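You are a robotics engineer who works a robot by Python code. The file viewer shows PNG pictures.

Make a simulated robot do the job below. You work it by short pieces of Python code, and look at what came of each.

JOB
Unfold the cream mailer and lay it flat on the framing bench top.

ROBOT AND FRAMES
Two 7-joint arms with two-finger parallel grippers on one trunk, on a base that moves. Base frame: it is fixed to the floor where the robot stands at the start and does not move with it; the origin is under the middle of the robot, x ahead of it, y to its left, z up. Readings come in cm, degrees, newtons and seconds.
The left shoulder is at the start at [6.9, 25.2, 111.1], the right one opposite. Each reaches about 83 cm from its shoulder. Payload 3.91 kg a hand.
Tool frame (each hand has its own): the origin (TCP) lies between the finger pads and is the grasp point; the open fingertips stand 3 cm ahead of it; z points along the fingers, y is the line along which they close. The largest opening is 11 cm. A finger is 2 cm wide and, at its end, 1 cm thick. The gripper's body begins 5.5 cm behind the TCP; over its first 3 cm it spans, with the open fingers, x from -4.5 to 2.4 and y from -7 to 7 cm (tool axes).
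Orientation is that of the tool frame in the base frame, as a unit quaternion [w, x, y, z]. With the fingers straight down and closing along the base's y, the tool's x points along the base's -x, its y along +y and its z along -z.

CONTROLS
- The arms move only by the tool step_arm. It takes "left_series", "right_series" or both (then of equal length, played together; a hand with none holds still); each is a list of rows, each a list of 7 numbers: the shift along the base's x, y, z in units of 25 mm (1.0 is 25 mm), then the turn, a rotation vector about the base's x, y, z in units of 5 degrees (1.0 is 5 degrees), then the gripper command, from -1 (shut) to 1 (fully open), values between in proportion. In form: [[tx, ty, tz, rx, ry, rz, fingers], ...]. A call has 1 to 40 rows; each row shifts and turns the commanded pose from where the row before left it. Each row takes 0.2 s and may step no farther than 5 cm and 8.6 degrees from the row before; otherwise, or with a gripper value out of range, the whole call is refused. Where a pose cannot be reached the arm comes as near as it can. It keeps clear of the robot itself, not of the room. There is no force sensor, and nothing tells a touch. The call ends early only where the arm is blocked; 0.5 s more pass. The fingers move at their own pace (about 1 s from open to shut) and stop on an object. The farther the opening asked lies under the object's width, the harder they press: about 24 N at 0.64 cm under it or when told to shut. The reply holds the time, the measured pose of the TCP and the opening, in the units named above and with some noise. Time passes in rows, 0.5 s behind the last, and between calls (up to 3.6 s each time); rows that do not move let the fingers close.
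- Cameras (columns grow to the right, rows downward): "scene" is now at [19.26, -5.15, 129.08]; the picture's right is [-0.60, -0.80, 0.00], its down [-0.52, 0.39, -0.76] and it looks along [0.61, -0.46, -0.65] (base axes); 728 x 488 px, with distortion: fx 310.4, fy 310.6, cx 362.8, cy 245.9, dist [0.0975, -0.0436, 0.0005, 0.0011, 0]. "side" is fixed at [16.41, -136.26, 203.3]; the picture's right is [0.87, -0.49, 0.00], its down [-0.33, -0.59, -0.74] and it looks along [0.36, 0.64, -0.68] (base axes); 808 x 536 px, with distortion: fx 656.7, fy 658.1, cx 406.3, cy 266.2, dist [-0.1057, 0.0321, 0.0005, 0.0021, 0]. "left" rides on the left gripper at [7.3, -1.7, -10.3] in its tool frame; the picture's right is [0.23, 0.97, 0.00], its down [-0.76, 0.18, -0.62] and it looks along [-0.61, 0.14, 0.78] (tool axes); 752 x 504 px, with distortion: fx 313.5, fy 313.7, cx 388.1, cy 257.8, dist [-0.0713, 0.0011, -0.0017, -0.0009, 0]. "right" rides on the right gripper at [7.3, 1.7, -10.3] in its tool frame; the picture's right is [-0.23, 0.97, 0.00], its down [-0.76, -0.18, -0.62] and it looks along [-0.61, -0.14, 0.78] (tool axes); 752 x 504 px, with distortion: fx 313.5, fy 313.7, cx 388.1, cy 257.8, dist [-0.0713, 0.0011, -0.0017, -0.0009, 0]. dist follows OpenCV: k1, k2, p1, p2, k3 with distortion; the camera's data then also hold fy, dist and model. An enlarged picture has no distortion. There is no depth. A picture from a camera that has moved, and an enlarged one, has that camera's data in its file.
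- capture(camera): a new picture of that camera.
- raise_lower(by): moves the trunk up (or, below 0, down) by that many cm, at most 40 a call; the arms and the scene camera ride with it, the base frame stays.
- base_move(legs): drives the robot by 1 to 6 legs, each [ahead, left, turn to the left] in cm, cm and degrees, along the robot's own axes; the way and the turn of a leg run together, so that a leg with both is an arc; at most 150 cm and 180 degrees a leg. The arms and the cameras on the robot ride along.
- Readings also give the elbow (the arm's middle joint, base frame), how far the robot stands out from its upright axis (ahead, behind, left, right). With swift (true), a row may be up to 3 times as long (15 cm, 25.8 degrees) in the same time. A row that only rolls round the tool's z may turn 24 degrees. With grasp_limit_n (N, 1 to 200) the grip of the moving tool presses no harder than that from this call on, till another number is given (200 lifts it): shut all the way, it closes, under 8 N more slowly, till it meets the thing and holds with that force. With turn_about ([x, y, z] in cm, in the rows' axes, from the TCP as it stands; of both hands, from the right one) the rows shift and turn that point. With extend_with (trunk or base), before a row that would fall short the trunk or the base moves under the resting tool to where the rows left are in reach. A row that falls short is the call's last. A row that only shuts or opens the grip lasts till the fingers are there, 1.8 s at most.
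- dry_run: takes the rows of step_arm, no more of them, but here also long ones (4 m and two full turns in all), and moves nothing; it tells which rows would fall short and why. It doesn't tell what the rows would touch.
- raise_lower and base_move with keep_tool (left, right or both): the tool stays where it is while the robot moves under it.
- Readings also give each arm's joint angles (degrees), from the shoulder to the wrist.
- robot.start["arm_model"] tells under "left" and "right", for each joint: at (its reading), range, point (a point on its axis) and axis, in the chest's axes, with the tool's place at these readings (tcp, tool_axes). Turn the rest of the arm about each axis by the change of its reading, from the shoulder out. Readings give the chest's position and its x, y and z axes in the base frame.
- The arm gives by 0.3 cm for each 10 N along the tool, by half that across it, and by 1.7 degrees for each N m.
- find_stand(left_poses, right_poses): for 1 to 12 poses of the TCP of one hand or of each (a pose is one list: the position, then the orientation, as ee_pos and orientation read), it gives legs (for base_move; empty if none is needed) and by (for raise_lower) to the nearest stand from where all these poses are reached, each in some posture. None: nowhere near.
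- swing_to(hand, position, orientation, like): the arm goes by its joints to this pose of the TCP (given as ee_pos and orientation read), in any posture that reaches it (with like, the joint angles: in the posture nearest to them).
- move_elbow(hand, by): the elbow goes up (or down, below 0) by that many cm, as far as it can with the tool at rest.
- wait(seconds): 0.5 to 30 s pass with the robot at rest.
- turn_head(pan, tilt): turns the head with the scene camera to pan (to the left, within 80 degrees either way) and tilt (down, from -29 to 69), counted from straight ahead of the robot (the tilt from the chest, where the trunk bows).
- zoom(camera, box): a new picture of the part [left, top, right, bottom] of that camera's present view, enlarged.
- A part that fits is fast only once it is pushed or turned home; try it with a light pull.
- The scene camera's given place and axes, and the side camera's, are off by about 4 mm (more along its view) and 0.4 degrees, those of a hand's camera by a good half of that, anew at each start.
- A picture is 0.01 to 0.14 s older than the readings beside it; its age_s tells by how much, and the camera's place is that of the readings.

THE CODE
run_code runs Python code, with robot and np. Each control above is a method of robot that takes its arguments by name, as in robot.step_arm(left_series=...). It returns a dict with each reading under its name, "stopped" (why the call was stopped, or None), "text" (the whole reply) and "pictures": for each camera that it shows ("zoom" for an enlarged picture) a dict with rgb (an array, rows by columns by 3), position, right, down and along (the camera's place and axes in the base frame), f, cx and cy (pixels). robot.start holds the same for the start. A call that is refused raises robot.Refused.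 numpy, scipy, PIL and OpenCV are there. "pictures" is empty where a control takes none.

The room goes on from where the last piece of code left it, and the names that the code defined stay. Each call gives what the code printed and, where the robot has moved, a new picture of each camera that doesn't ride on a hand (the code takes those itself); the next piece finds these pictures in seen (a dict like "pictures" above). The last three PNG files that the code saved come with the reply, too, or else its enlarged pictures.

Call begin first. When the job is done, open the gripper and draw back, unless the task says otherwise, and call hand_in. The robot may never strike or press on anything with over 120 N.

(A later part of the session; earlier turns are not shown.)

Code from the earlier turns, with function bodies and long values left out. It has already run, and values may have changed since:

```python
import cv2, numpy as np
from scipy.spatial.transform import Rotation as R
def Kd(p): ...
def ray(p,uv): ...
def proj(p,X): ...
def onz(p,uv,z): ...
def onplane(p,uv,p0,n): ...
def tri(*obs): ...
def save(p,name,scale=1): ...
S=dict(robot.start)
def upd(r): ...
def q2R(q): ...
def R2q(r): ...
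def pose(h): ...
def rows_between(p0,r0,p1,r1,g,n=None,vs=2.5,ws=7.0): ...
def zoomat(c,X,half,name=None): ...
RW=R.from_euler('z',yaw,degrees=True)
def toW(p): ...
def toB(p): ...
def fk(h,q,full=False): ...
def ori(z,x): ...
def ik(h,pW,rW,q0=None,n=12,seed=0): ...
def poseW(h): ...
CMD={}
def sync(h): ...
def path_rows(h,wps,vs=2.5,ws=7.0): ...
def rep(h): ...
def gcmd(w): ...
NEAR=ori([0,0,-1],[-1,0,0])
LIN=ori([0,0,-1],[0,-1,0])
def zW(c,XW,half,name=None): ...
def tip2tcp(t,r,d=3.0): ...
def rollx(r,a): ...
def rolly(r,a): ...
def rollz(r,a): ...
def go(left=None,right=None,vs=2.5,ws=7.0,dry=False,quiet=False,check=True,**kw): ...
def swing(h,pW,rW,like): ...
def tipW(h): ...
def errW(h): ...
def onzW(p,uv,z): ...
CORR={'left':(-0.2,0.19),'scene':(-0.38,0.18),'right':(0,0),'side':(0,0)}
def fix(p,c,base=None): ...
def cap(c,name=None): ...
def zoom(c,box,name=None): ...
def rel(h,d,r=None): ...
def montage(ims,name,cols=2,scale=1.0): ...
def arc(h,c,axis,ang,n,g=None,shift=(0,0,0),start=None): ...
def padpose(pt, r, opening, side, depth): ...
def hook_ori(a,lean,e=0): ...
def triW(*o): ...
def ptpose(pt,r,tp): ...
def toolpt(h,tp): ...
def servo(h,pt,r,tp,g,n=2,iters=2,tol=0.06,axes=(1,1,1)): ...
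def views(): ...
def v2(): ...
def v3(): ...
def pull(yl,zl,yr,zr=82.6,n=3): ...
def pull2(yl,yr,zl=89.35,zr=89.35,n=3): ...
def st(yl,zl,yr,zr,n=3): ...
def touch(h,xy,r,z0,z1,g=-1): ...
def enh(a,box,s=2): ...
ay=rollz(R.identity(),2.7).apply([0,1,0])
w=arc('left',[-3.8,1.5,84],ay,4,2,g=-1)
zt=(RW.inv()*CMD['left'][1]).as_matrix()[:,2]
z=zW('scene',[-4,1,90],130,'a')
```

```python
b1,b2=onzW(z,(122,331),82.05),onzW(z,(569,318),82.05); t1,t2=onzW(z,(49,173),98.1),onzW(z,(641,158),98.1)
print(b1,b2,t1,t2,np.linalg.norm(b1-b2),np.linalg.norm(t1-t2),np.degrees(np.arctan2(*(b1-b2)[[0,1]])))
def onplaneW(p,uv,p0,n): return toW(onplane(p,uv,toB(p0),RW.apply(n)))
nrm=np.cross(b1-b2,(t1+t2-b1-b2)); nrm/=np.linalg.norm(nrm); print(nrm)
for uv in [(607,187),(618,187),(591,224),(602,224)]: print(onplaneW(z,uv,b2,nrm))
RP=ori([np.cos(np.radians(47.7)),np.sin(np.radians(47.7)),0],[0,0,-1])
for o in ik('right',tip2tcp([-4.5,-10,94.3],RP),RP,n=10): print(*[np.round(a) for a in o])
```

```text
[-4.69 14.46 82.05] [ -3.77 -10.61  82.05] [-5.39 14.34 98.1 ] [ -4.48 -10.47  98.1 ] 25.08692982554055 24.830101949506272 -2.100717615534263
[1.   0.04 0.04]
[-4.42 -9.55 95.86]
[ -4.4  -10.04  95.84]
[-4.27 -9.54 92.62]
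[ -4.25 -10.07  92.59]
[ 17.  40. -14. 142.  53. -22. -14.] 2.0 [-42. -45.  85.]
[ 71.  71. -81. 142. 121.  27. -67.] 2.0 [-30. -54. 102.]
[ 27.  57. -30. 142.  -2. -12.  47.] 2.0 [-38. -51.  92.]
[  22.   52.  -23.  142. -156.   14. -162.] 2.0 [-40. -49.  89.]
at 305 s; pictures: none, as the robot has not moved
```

```python
r=upd(robot.base_move(legs=[[-8,0,0]],keep_tool='both')); print(r['stopped'],r['robot x, y, heading'])
sync('left');sync('right'); rep('left');rep('right')
zp=RP.as_matrix()[:,2]; print(RP.as_matrix())
EDGE=[0,-1.0,3] if RP.as_matrix()[0,1]<0 else [0,1.0,3]
print(EDGE)
w=[([-10,-26,101],rollz(NEAR,47.7),-1),(ptpose([-8,-13.5,96],RP,EDGE),RP,-1),(ptpose([-7,-12,94.25],RP,EDGE),RP,-1)]
go(right=w,dry=True)
```

```text
None [16.81, -1.99, -17.5]
left W [  3.89  19.96 110.13] z [-0. -0. -1.] x [-1.  0.  0.] open 0.02 err [0. 0. 0.] 0.0deg q [ 150.   25. -112.   72.  -61.   92. -138.]
right W [ -8.1  -25.79 102.12] z [-0.  0. -1.] x [-1. -0.  0.] open 0.0 err [0. 0. 0.] 0.0deg q [ 127.   56.  -83.  111.  100. -101.   57.]
[[ 0.   -0.74  0.67]
 [ 0.    0.67  0.74]
 [-1.    0.    0.  ]]
[0, -1.0, 3]
22 rows every row is in reach
at 307 s; pictures: scene, side
```

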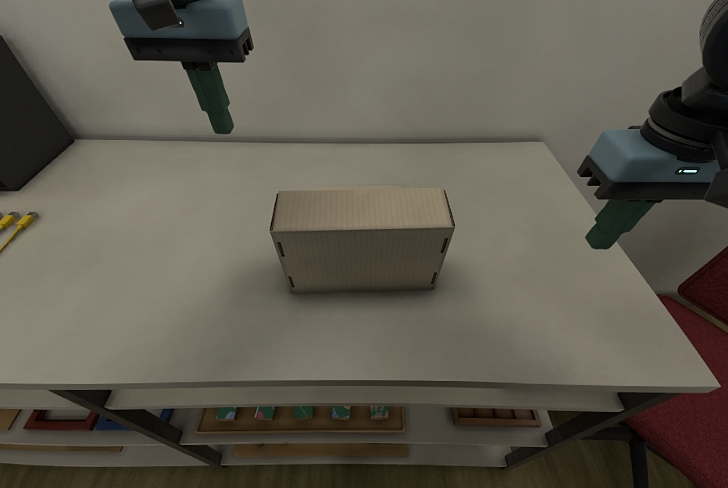

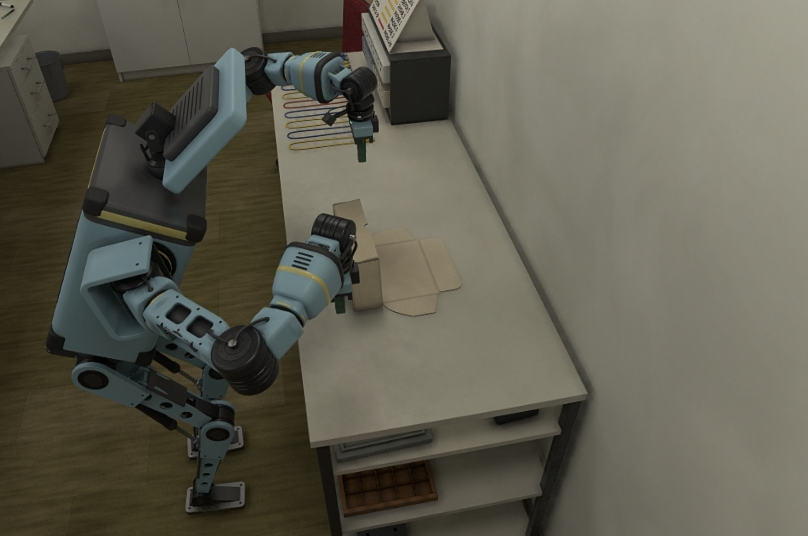

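```python
go(right=w)
print(toW(S['right_elbow']))
LH=rollz(rollx(LIN,20),2.5)
pr=cap('right','r')
z=zW('scene',[-4.3,-9.8,94.2],60,'a')
z2=zW('right',[-4.3,-9.8,94.2],63,'b')
```

```text
right W [ -9.51 -13.39  94.29] z [ 0.67  0.74 -0.  ] x [-0. -0. -1.] open 0.0 err [0.25 0.15 0.04] 0.2deg q [ 48.  63. -46. 134. -31. -11.  86.]
[-40.38 -52.24  95.85]
at 312 s; pictures: scene, side, r.png, a.png, b.png
```

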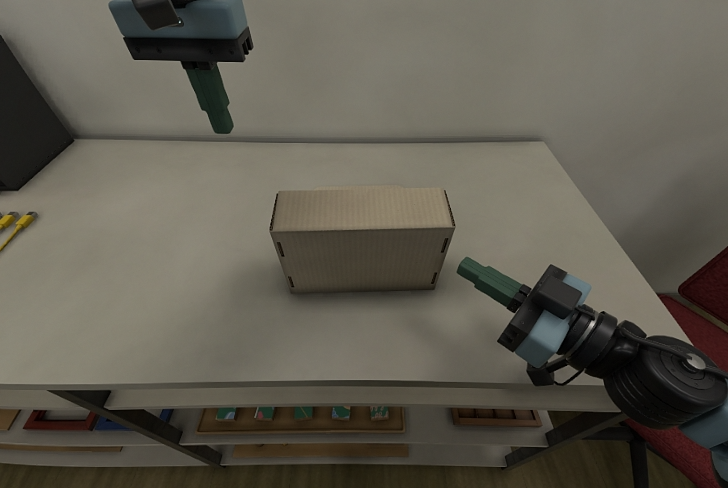

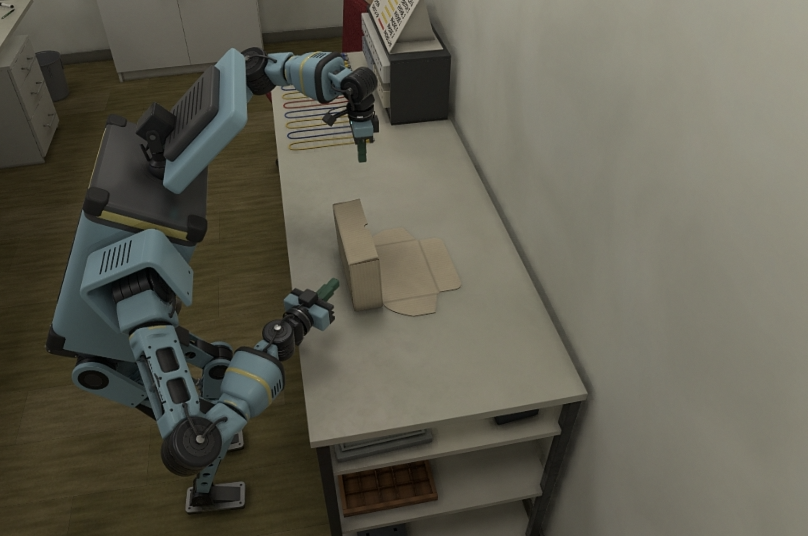

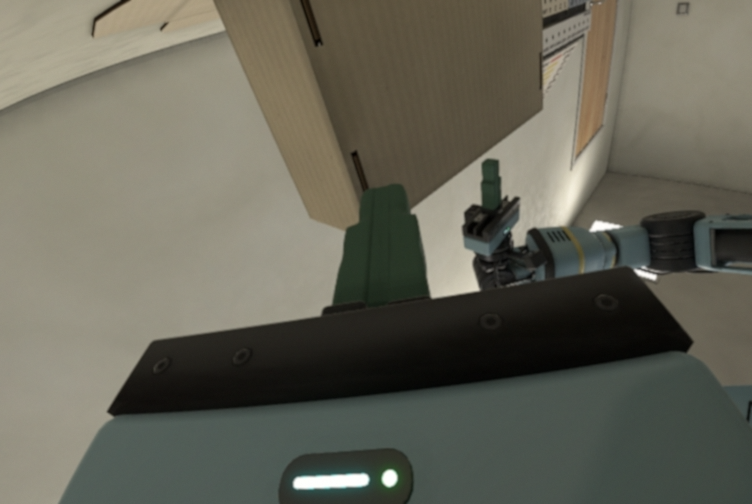

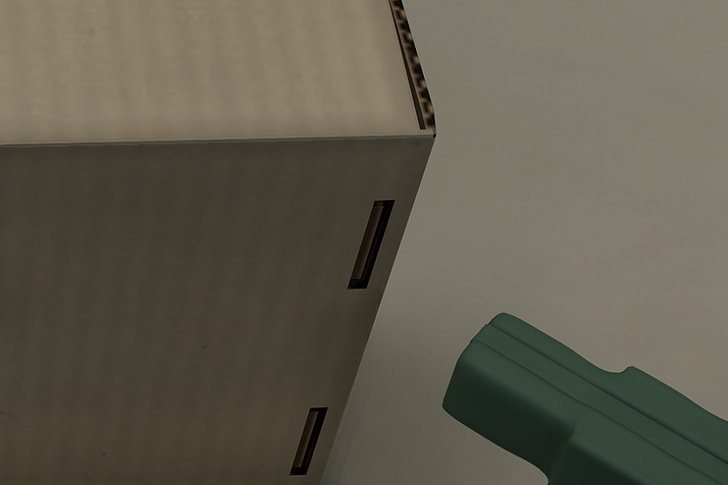

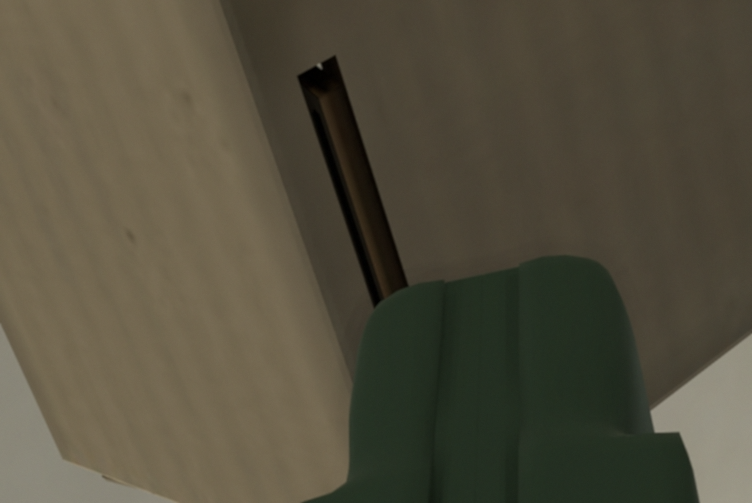

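```python
p,r=pose('right'); u=proj(z2,p+r.apply([1,0,3]))[0]; print(u)
dist=(p+r.apply([1,0,3])-z2['position'])@z2['along']; d=(u-np.array([482,272]))/z2['f']*dist; print(d)
CORR['right']=(d[0],d[1]); z2c=dict(z2); z2c['position']=z2['position']+d[0]*z2['right']+d[1]*z2['down']
print(triW((z,(348,288)),(z2c,(335,55))),triW((z,(366,288)),(z2c,(298,75))))
print(triW((z,(435,136)),(z2c,(65,460))))
print(onzW(z,(435,136),98.1),onzW(z,(0,147),98.1))
FTC=[0,0,3]
go(left=[([-2,5,110],LH,-1),(tip2tcp([-4.2,-6,101],LH),LH,-1)])
z=zW('scene',[-4.3,-9.8,95],60,'a'); pl=cap('left','l')
```

```text
[497.93 287.12]
[0.13 0.12]
(array([-4.22, -9.54, 92.49]), array([0.1, 0.1])) (array([ -4.2 , -10.  ,  92.49]), array([0.09, 0.09]))
(array([ -1.64, -12.  ,  95.58]), array([0.44, 0.44]))
[ -4.47 -10.49  98.1 ] [-4.85 -0.75 98.1 ]
Traceback (most recent call last):
  File "code73", line 9, in <module>
    go(left=[([-2,5,110],LH,-1),(tip2tcp([-4.2,-6,101],LH),LH,-1)])
    ~~^^^^^^^^^^^^^^^^^^^^^^^^^^^^^^^^^^^^^^^^^^^^^^^^^^^^^^^^^^^^^
  File "code14", line 20, in go
    raise RuntimeError('dry run (chunk %d): '%i+t)
RuntimeError: dry run (chunk 0): left hand would fall short: row 19, 20 (row 19: the arm would meet the robot's body; short by 2.4 cm and 0.0 degrees; no clear posture reaches the last pose from here; it does with the base 10.0 cm ahead and 0.0 to the left; it does with the tool turned by [-13.0, -7.0, -4.0] degrees about the base axes; with extend_with the robot looks for a place from which the rows are in reach)
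at 312 s; pictures: scene, side
```

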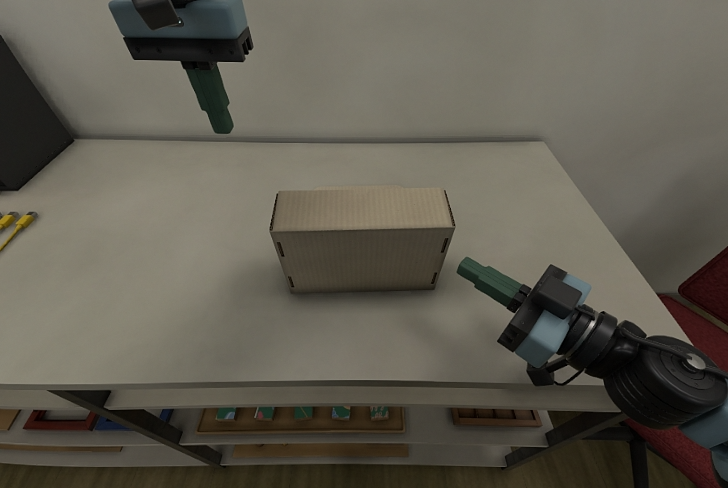

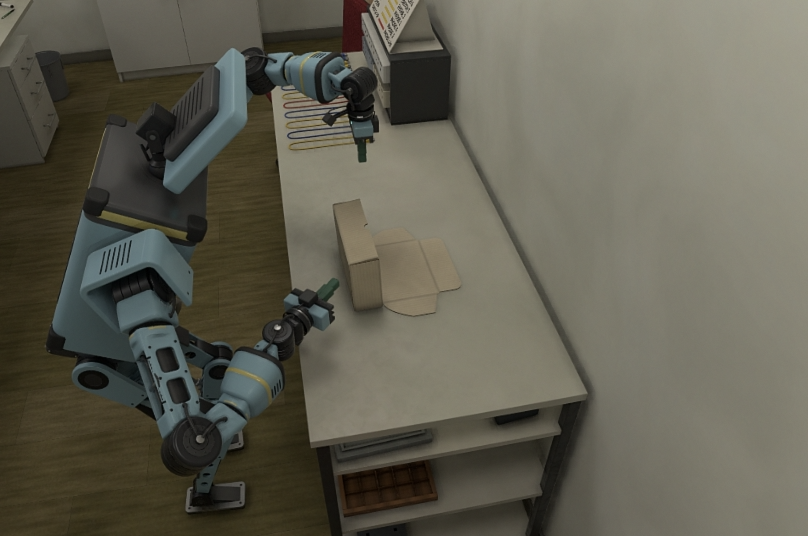

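```python
LH=rollz(rollx(LIN,-18),2.5)
go(left=[([-2,8,110],LH,-1),(tip2tcp([-3.2,-5.5,100],LH),LH,-1)])
for zc in (98.6,98.0,97.5,97.1):
    go(left=[(tip2tcp([-3.2,-5.5,zc],LH),LH,-1,3)],quiet=True); print(zc,tipW('left'),errW('left'))
z=zW('scene',[-4.3,-9.8,95],60,'a'); z2=zW('right',[-4.3,-9.8,94.2],63,'b')
```

```text
left W [ -3.2   -4.59 102.72] z [ 0.02 -0.31 -0.95] x [ 0.04 -0.95  0.31] open 0.02 err [ 0.04 -0.01 -0.13] 0.3deg q [ 148.    7. -113.   82.  -51.   61.  -24.]
98.6 [-3.14 -5.62 98.56] [ 0.05 -0.13 -0.03]
98.0 [-3.02 -5.48 98.52] [0.15 0.02 0.52]
97.5 [-3.03 -5.47 98.47] [0.13 0.04 0.97]
97.1 [-3.   -5.55 98.34] [ 0.14 -0.03  1.23]
at 320 s; pictures: scene, side, a.png, b.png
```

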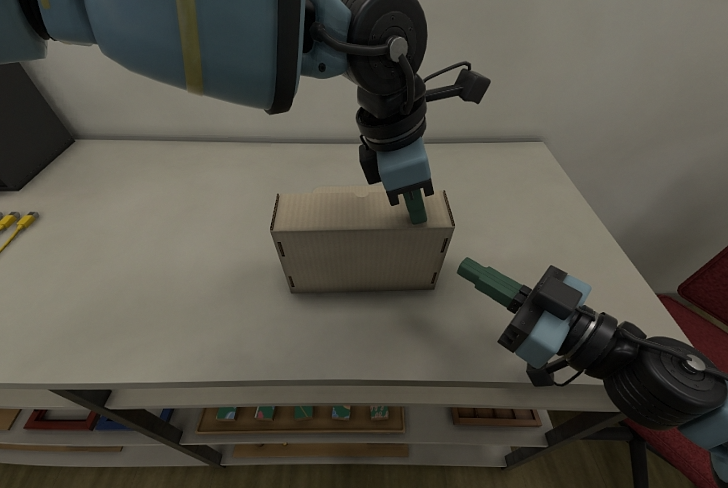

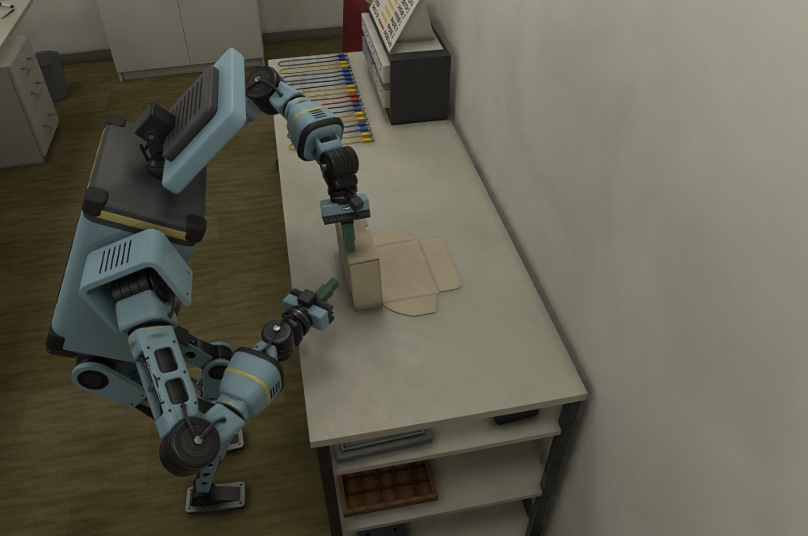

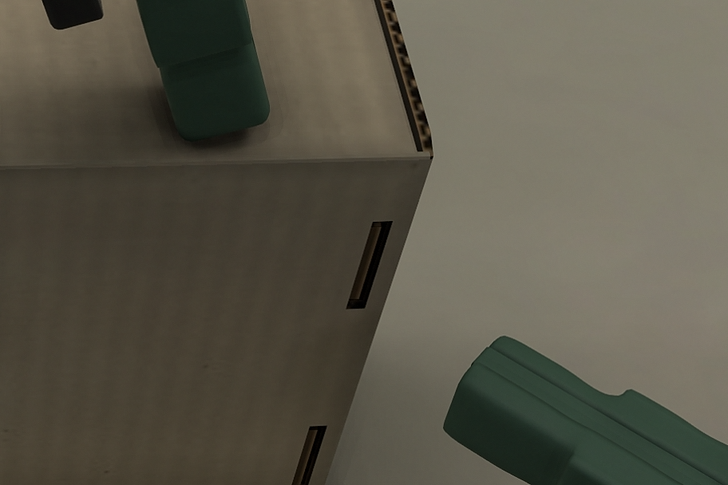

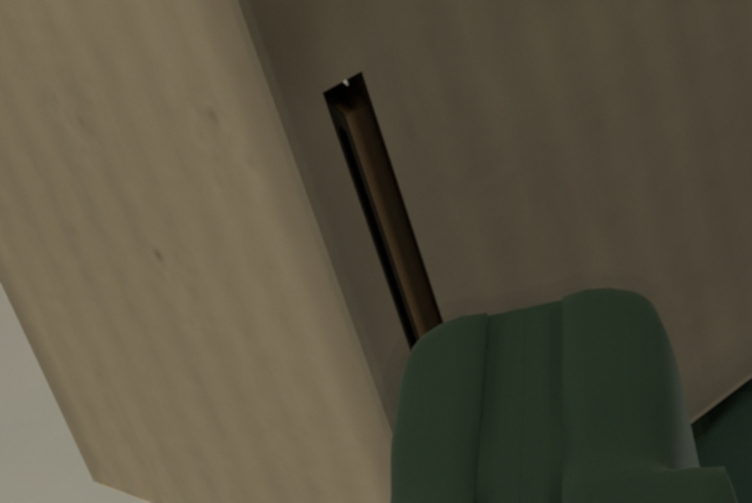

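```python
print(triW((z,(346,308)),(z2,(361,72))),triW((z,(364,308)),(z2,(323,92))))
def rp(x,y,zc=94.15,n=2):
    go(right=[(ptpose([x,y,zc],RP,EDGE),RP,-1,n)],quiet=True); t=toolpt('right',EDGE); print('cmd %.2f %.2f'%(x,y),'edge',t,'err',errW('right'),'L',tipW('left')); return t
rp(-5.2,-10.45,n=4); rp(-4.5,-10.4); rp(-4.2,-10.4); rp(-4.0,-10.4)
ims=[zW('scene',[-4.3,-9.8,95],60),zW('right',[-4.3,-9.8,93.5],63)]
for y in (-10.2,-10.0,-9.8,-9.6,-9.4): rp(-4.0,y)
ims+=[zW('scene',[-4.3,-9.8,95],60),zW('right',[-4.3,-9.8,93.5],63)]
montage(ims,'a')
```

```text
(array([-4.31, -9.48, 92.57]), array([0.12, 0.12])) (array([-4.29, -9.94, 92.56]), array([0.11, 0.11]))
cmd -5.20 -10.45 edge [ -4.99 -10.6   94.17] err [ 0.22 -0.17  0.02] L [-3.   -5.55 98.33]
cmd -4.50 -10.40 edge [ -4.3  -10.59  94.37] err [ 0.2  -0.19  0.22] L [-3.   -5.55 98.33]
cmd -4.20 -10.40 edge [ -4.07 -10.58  94.25] err [ 0.13 -0.18  0.09] L [-3.   -5.55 98.33]
cmd -4.00 -10.40 edge [ -3.88 -10.52  94.23] err [ 0.12 -0.13  0.07] L [-3.   -5.55 98.33]
cmd -4.00 -10.20 edge [ -3.82 -10.4   94.2 ] err [ 0.18 -0.21  0.04] L [-3.   -5.55 98.33]
cmd -4.00 -10.00 edge [ -3.8  -10.37  94.18] err [ 0.19 -0.35  0.03] L [-3.   -5.55 98.32]
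cmd -4.00 -9.80 edge [ -4.01 -10.26  94.35] err [-0.02 -0.44  0.19] L [-3.   -5.55 98.32]
cmd -4.00 -9.60 edge [ -3.76 -10.15  94.32] err [ 0.22 -0.51  0.16] L [-2.99 -5.54 98.32]
cmd -4.00 -9.40 edge [-3.99 -9.3  94.26] err [0.02 0.1  0.1 ] L [-2.95 -5.49 98.36]
at 327 s; pictures: scene, side, a.png
```

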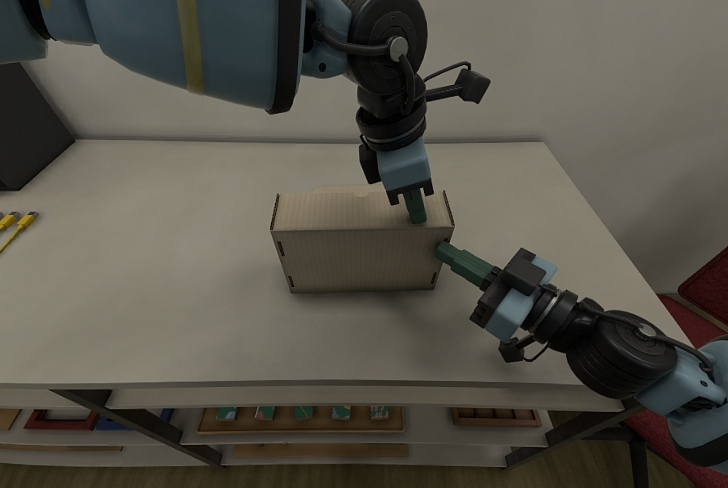

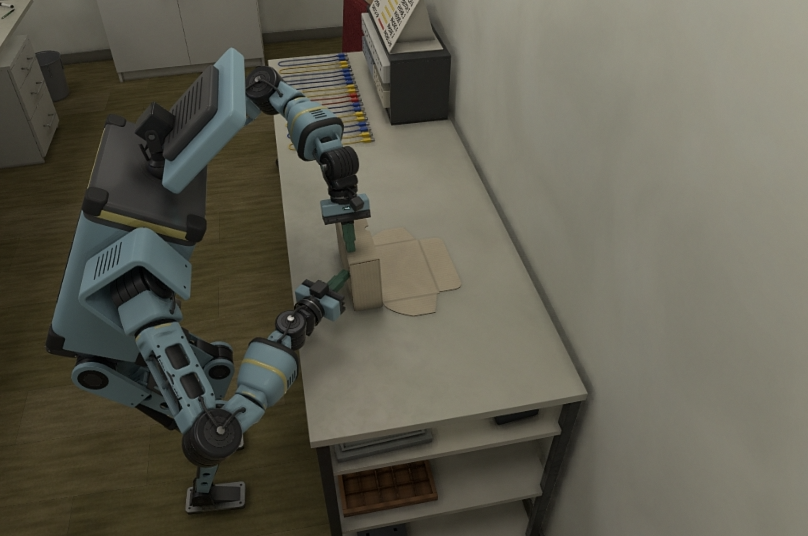

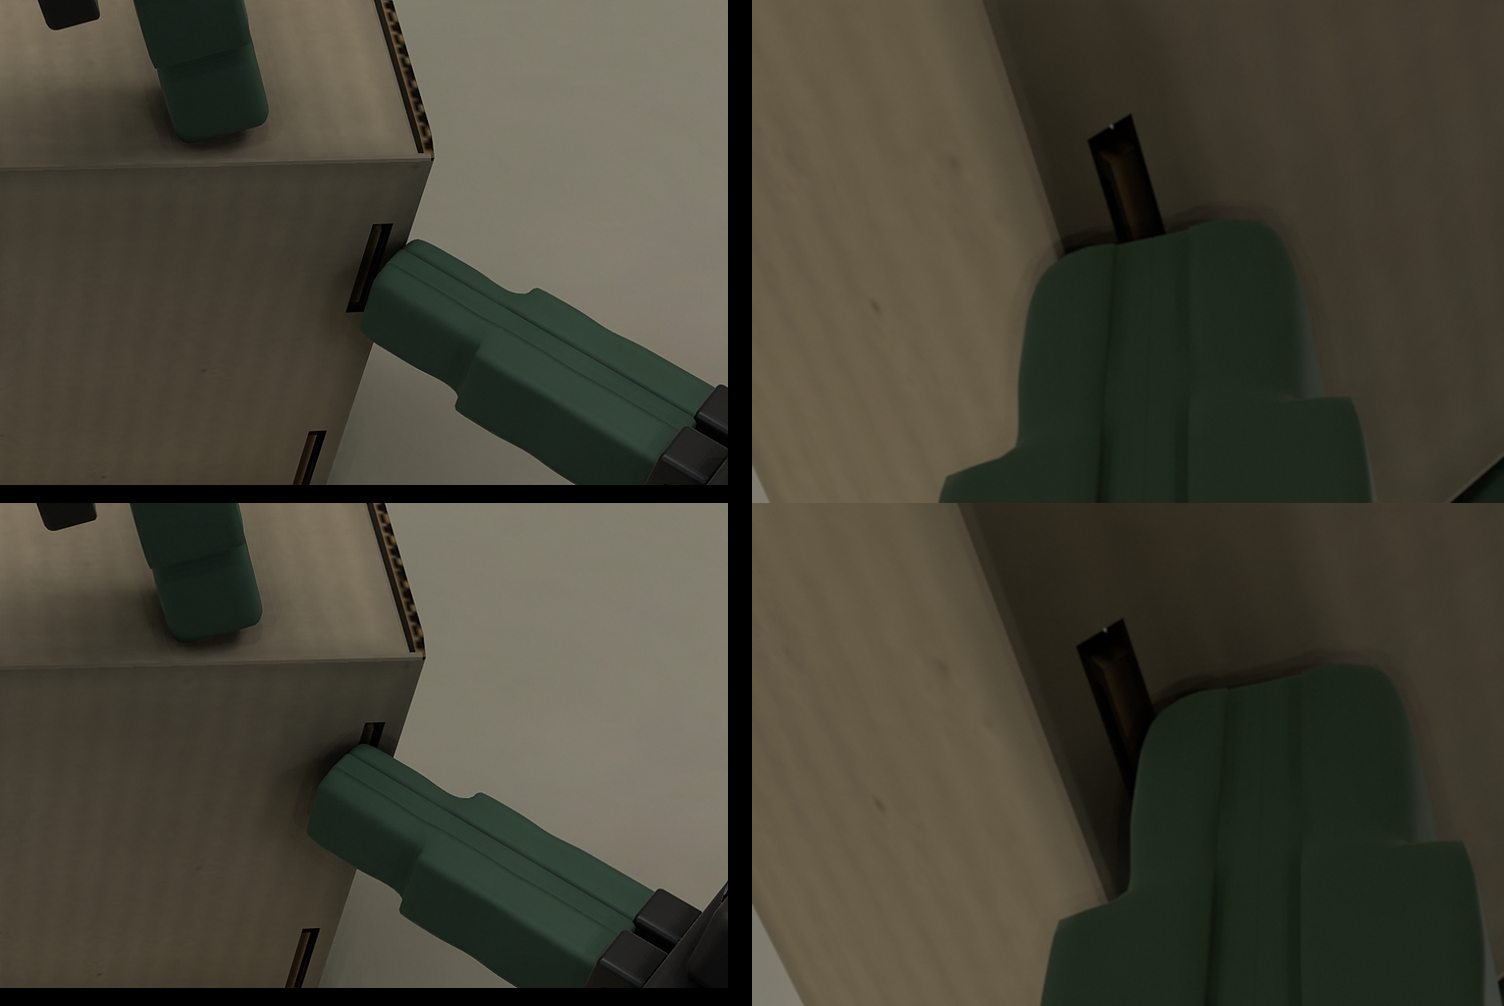

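```python
res=[]
def poke(y,xc=-3.55,zc=94.15):
    go(right=[(ptpose([-4.6,y,zc],RP,EDGE),RP,-1,2)],quiet=True)
    for i in range(2):
        t=toolpt('right',EDGE); e=np.array([0,y-t[1],zc-t[2]])
        if np.abs(e).max()<0.07: break
        go(right=[rel('right',e)+(-1,1)],quiet=True)
    t0=toolpt('right',EDGE)
    go(right=[rel('right',[xc-(-4.6),0,0])+(-1,4)],quiet=True)
    t=toolpt('right',EDGE); print(y,'start',t0,'edge',t,'err',errW('right'),'L',tipW('left')); res.append(t)
for y in (-8.8,-9.3,-9.55,-9.7,-9.85): poke(y)
montage([zW('scene',[-4.3,-9.8,95],60),zW('right',[-4.3,-9.8,93.5],63)],'a')
```

```text
-8.8 start [-4.61 -8.78 94.14] edge [-3.86 -8.79 94.17] err [-0.29 -0.05  0.1 ] L [-2.83 -5.39 98.31]
-9.3 start [-4.51 -9.33 94.19] edge [-3.86 -9.28 94.22] err [-0.3  -0.    0.06] L [-2.88 -5.52 98.33]
-9.55 start [-4.68 -9.69 94.36] edge [-3.76 -9.52 94.15] err [-0.2   0.06 -0.05] L [-2.82 -5.51 98.35]
-9.7 start [-4.6  -9.72 94.14] edge [-3.75 -9.7  94.28] err [-0.18 -0.03  0.13] L [-2.87 -5.41 98.48]
-9.85 start [-4.63 -9.82 94.21] edge [-3.85 -9.81 94.15] err [-0.28 -0.    0.03] L [-2.86 -5.65 98.43]
at 340 s; pictures: scene, side, a.png
```

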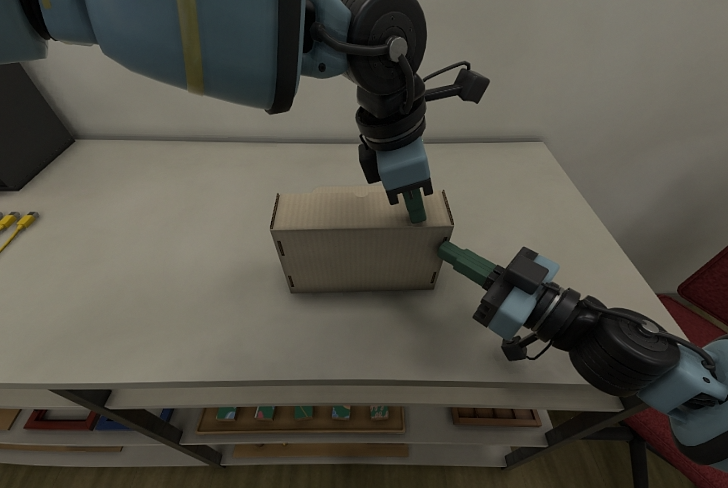

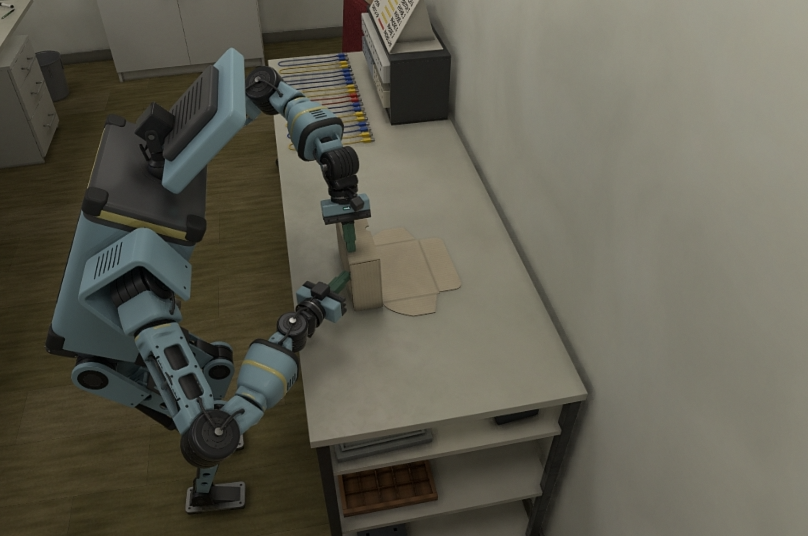

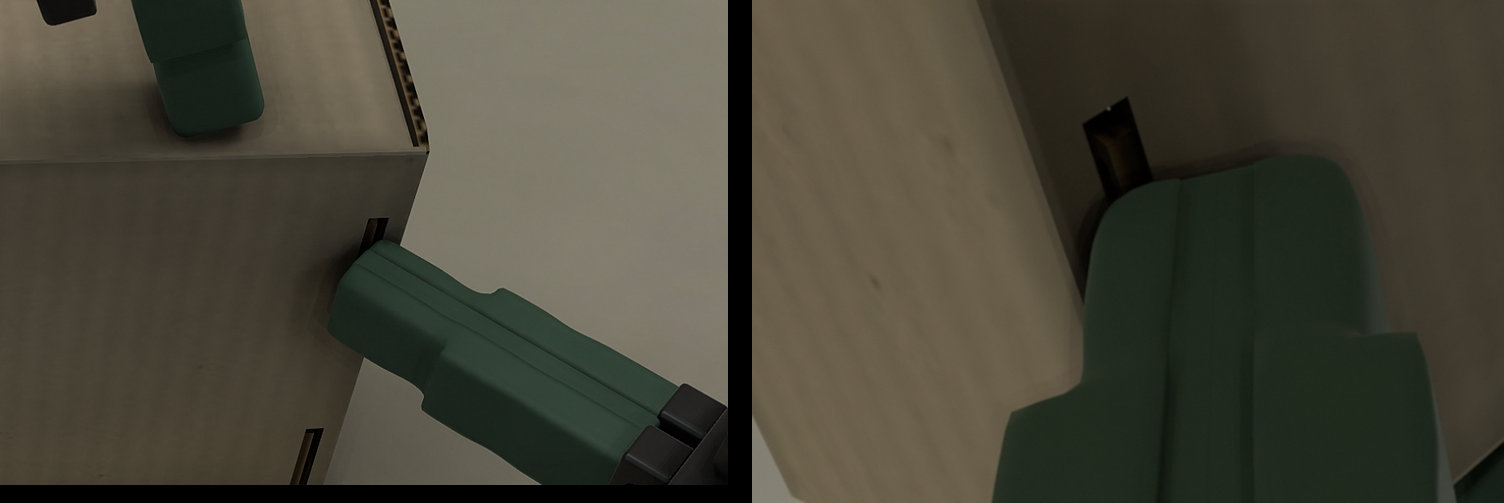

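```python
poke(-9.68)
def v4(): return [zW('scene',[-4.3,-9.8,91],60),zW('right',[-4.2,-9.8,86],63)]
ims=v4()
for k in range(3):
    go(right=[rel('right',[0.22,0.2,0])+(-1,2)],quiet=True); print(toolpt('right',EDGE),errW('right'),'L',tipW('left'),errW('left'))
    if k>0: ims+=v4()
montage(ims,'a')
```

```text
-9.68 start [-4.58 -9.64 94.14] edge [-3.79 -9.57 94.32] err [-0.22 -0.02  0.27] L [-2.9  -5.58 98.24]
[-3.65 -9.37 94.29] [-0.32 -0.    0.24] L [-2.75 -5.54 98.34] [ 0.37 -0.02  1.24]
[-3.59 -9.54 94.27] [-0.48 -0.38  0.22] L [-2.7  -5.6  98.42] [ 0.4  -0.09  1.32]
[-3.41 -9.36 94.23] [-0.52 -0.4   0.17] L [-2.49 -5.43 98.39] [0.61 0.08 1.29]
at 344 s; pictures: scene, side, a.png
```

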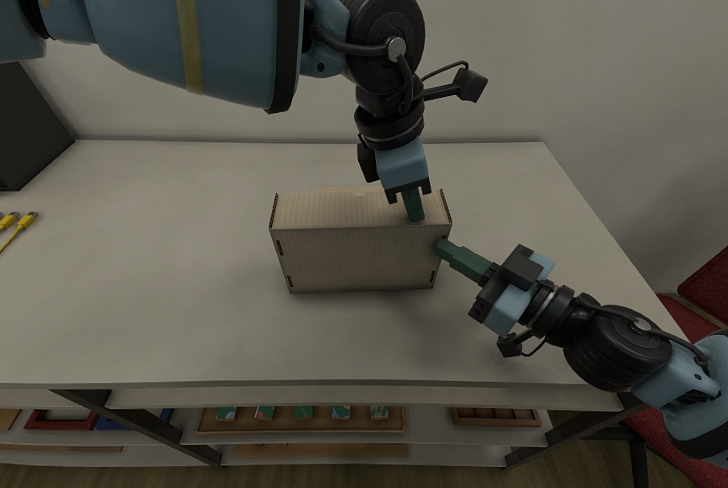

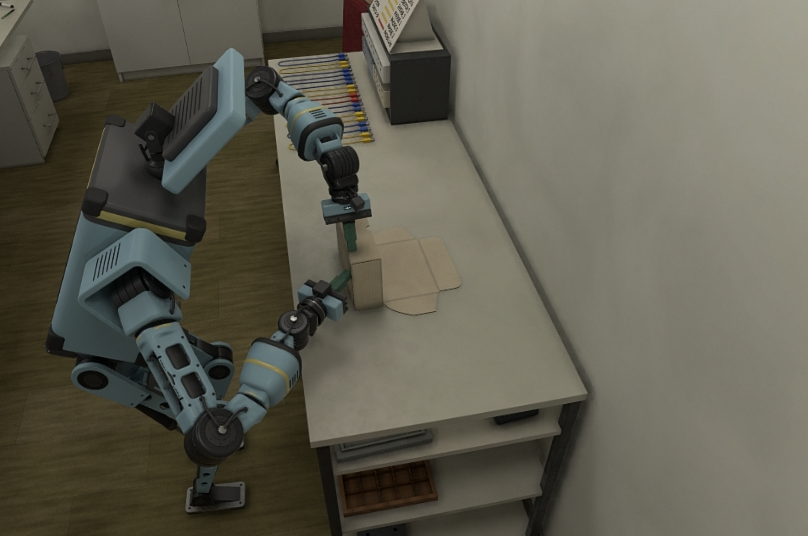

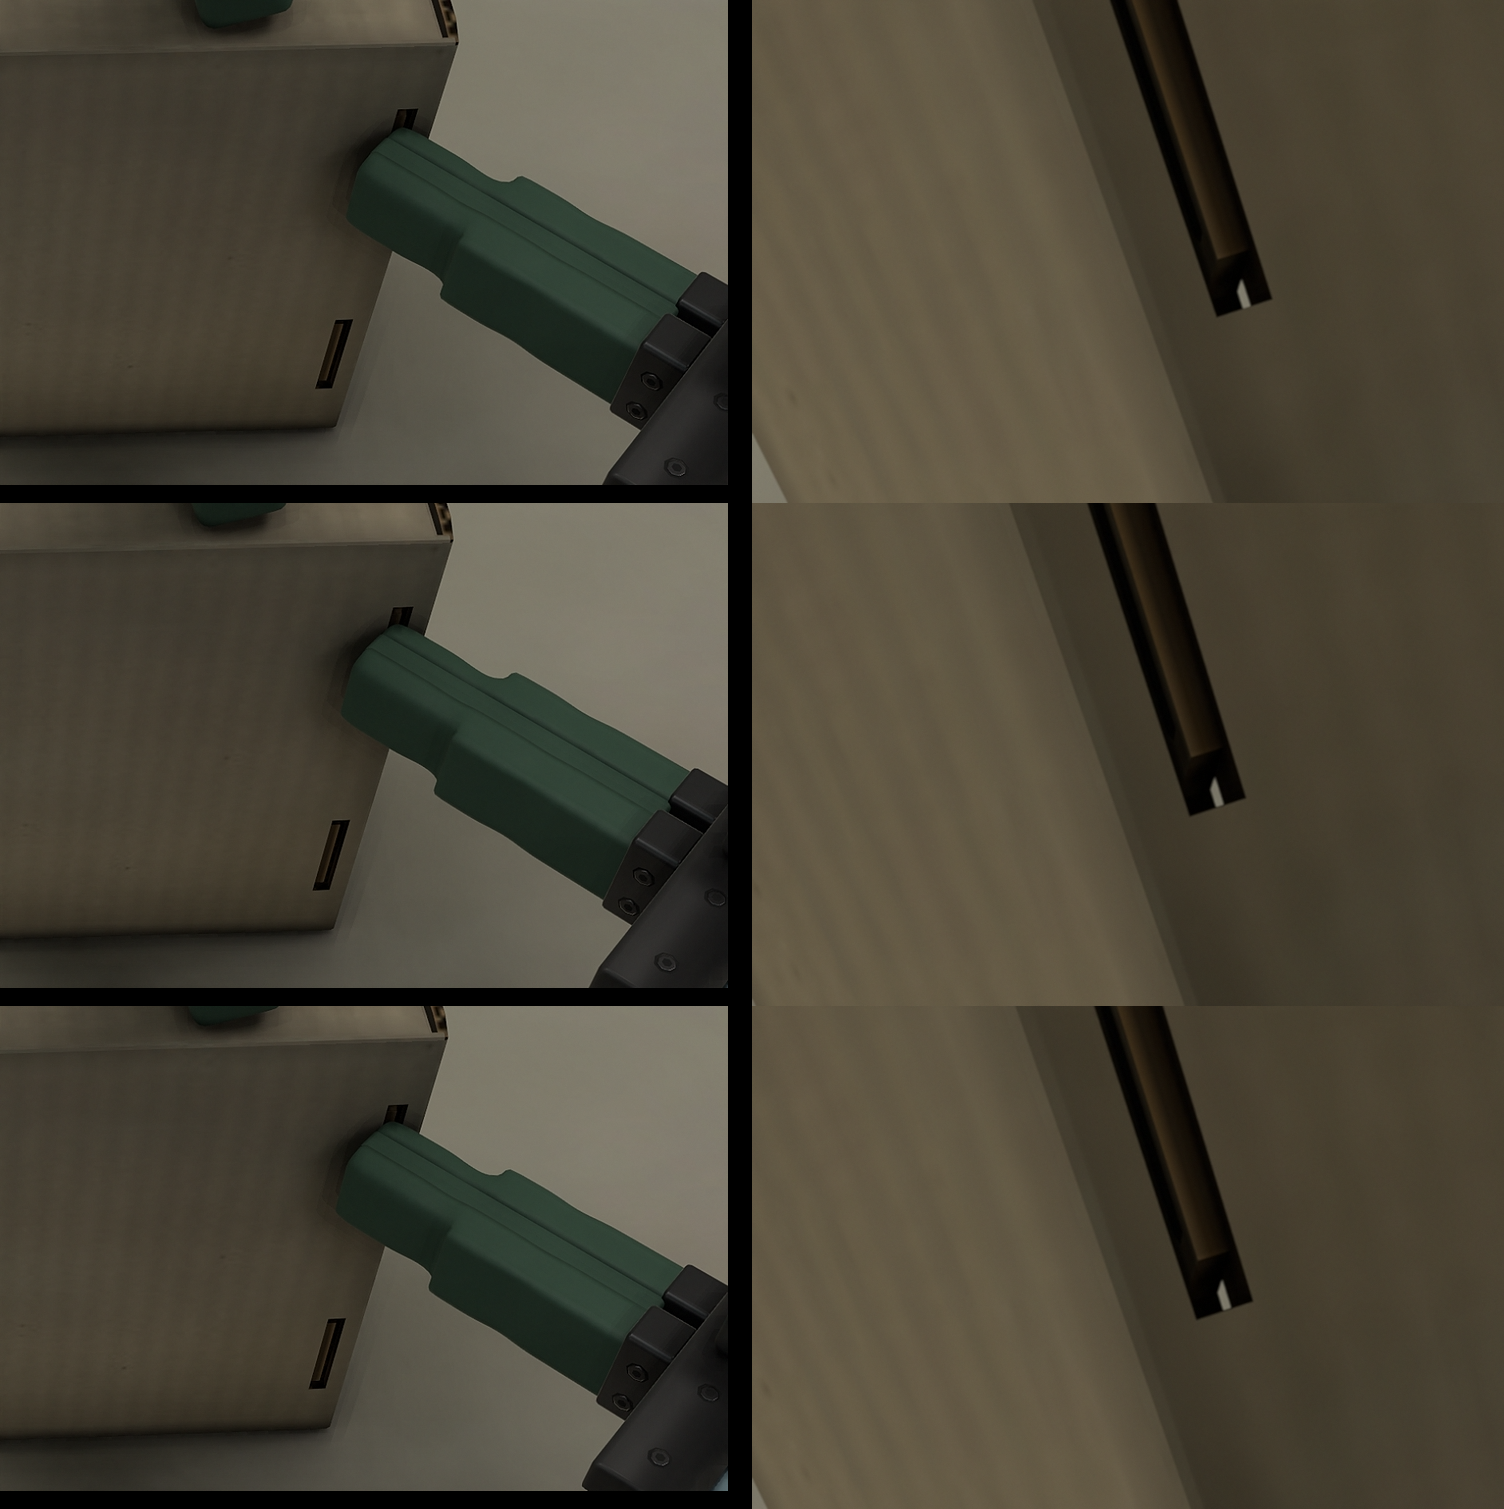

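```python
go(right=[rel('right',[-1.6,-0.6,0])+(-1,4)],quiet=True)
a0=v4()
go(right=[(ptpose([-4.2,-9.15,94.2],RP,EDGE),RP,-1,2),(ptpose([-3.3,-9.15,94.2],RP,EDGE),RP,-1,3)],quiet=True)
for k in range(7):
    print(toolpt('right',EDGE),errW('right'),'L',tipW('left'))
    go(right=[rel('right',[0,-0.15,0])+(-1,1)],quiet=True)
print(toolpt('right',EDGE),errW('right'),'L',tipW('left'))
a1=v4()
go(right=[rel('right',[-1.6,0,0])+(-1,4)],quiet=True)
montage(a0+a1,'a')
```

```text
[-3.49 -9.22 94.36] [-0.18 -0.1   0.15] L [-2.79 -5.36 98.33]
[-3.53 -9.22 94.36] [-0.2   0.04  0.15] L [-2.82 -5.35 98.33]
[-3.55 -9.21 94.35] [-0.22  0.19  0.15] L [-2.84 -5.36 98.33]
[-3.58 -9.16 94.36] [-0.25  0.39  0.16] L [-2.64 -5.44 98.43]
[-3.54 -9.39 94.36] [-0.21  0.31  0.16] L [-2.7  -5.43 98.42]
[-3.53 -9.41 94.35] [-0.2   0.44  0.15] L [-2.68 -5.43 98.42]
[-3.47 -9.75 94.29] [-0.15  0.27  0.08] L [-2.69 -5.44 98.43]
[-3.49 -9.75 94.29] [-0.16  0.39  0.08] L [-2.79 -5.48 98.41]
at 351 s; pictures: scene, side, a.png
```

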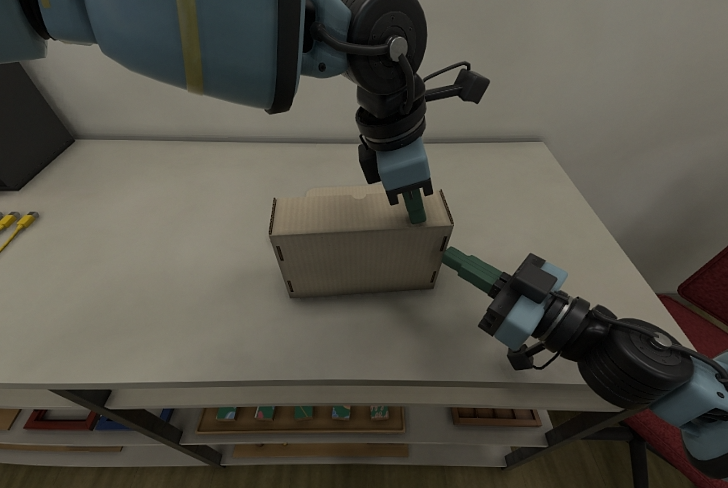

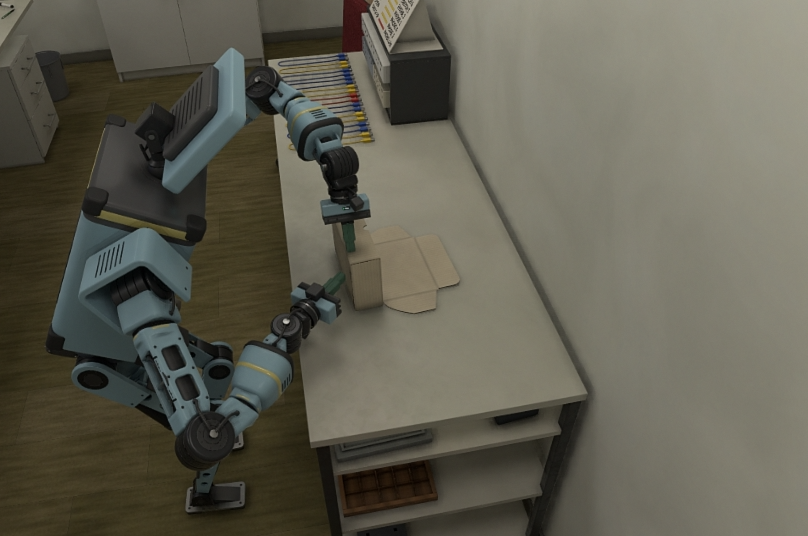

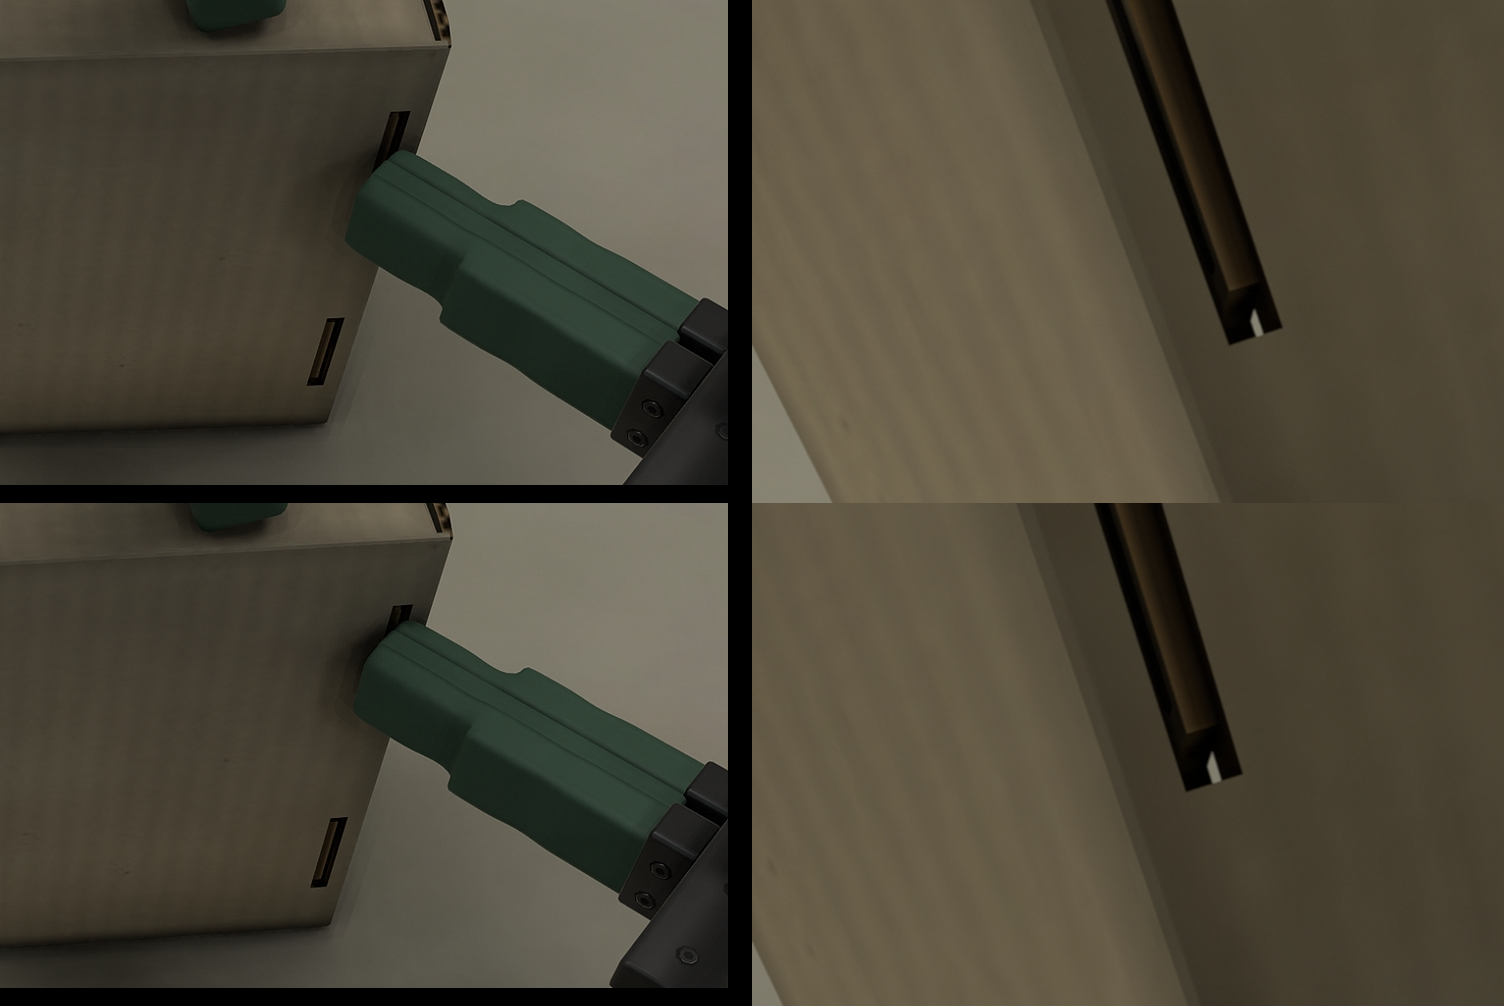

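```python
z=zW('scene',[-4,1,90],110,'b')
z2=zW('right',[-3.8,-9.6,93.5],63,'c'); z3=zW('scene',[-4.3,-9.8,91],60,'a')
print(toolpt('right',EDGE))
```

```text
[ -5.02 -10.22  94.33]
at 351 s; pictures: b.png, c.png, a.png
```

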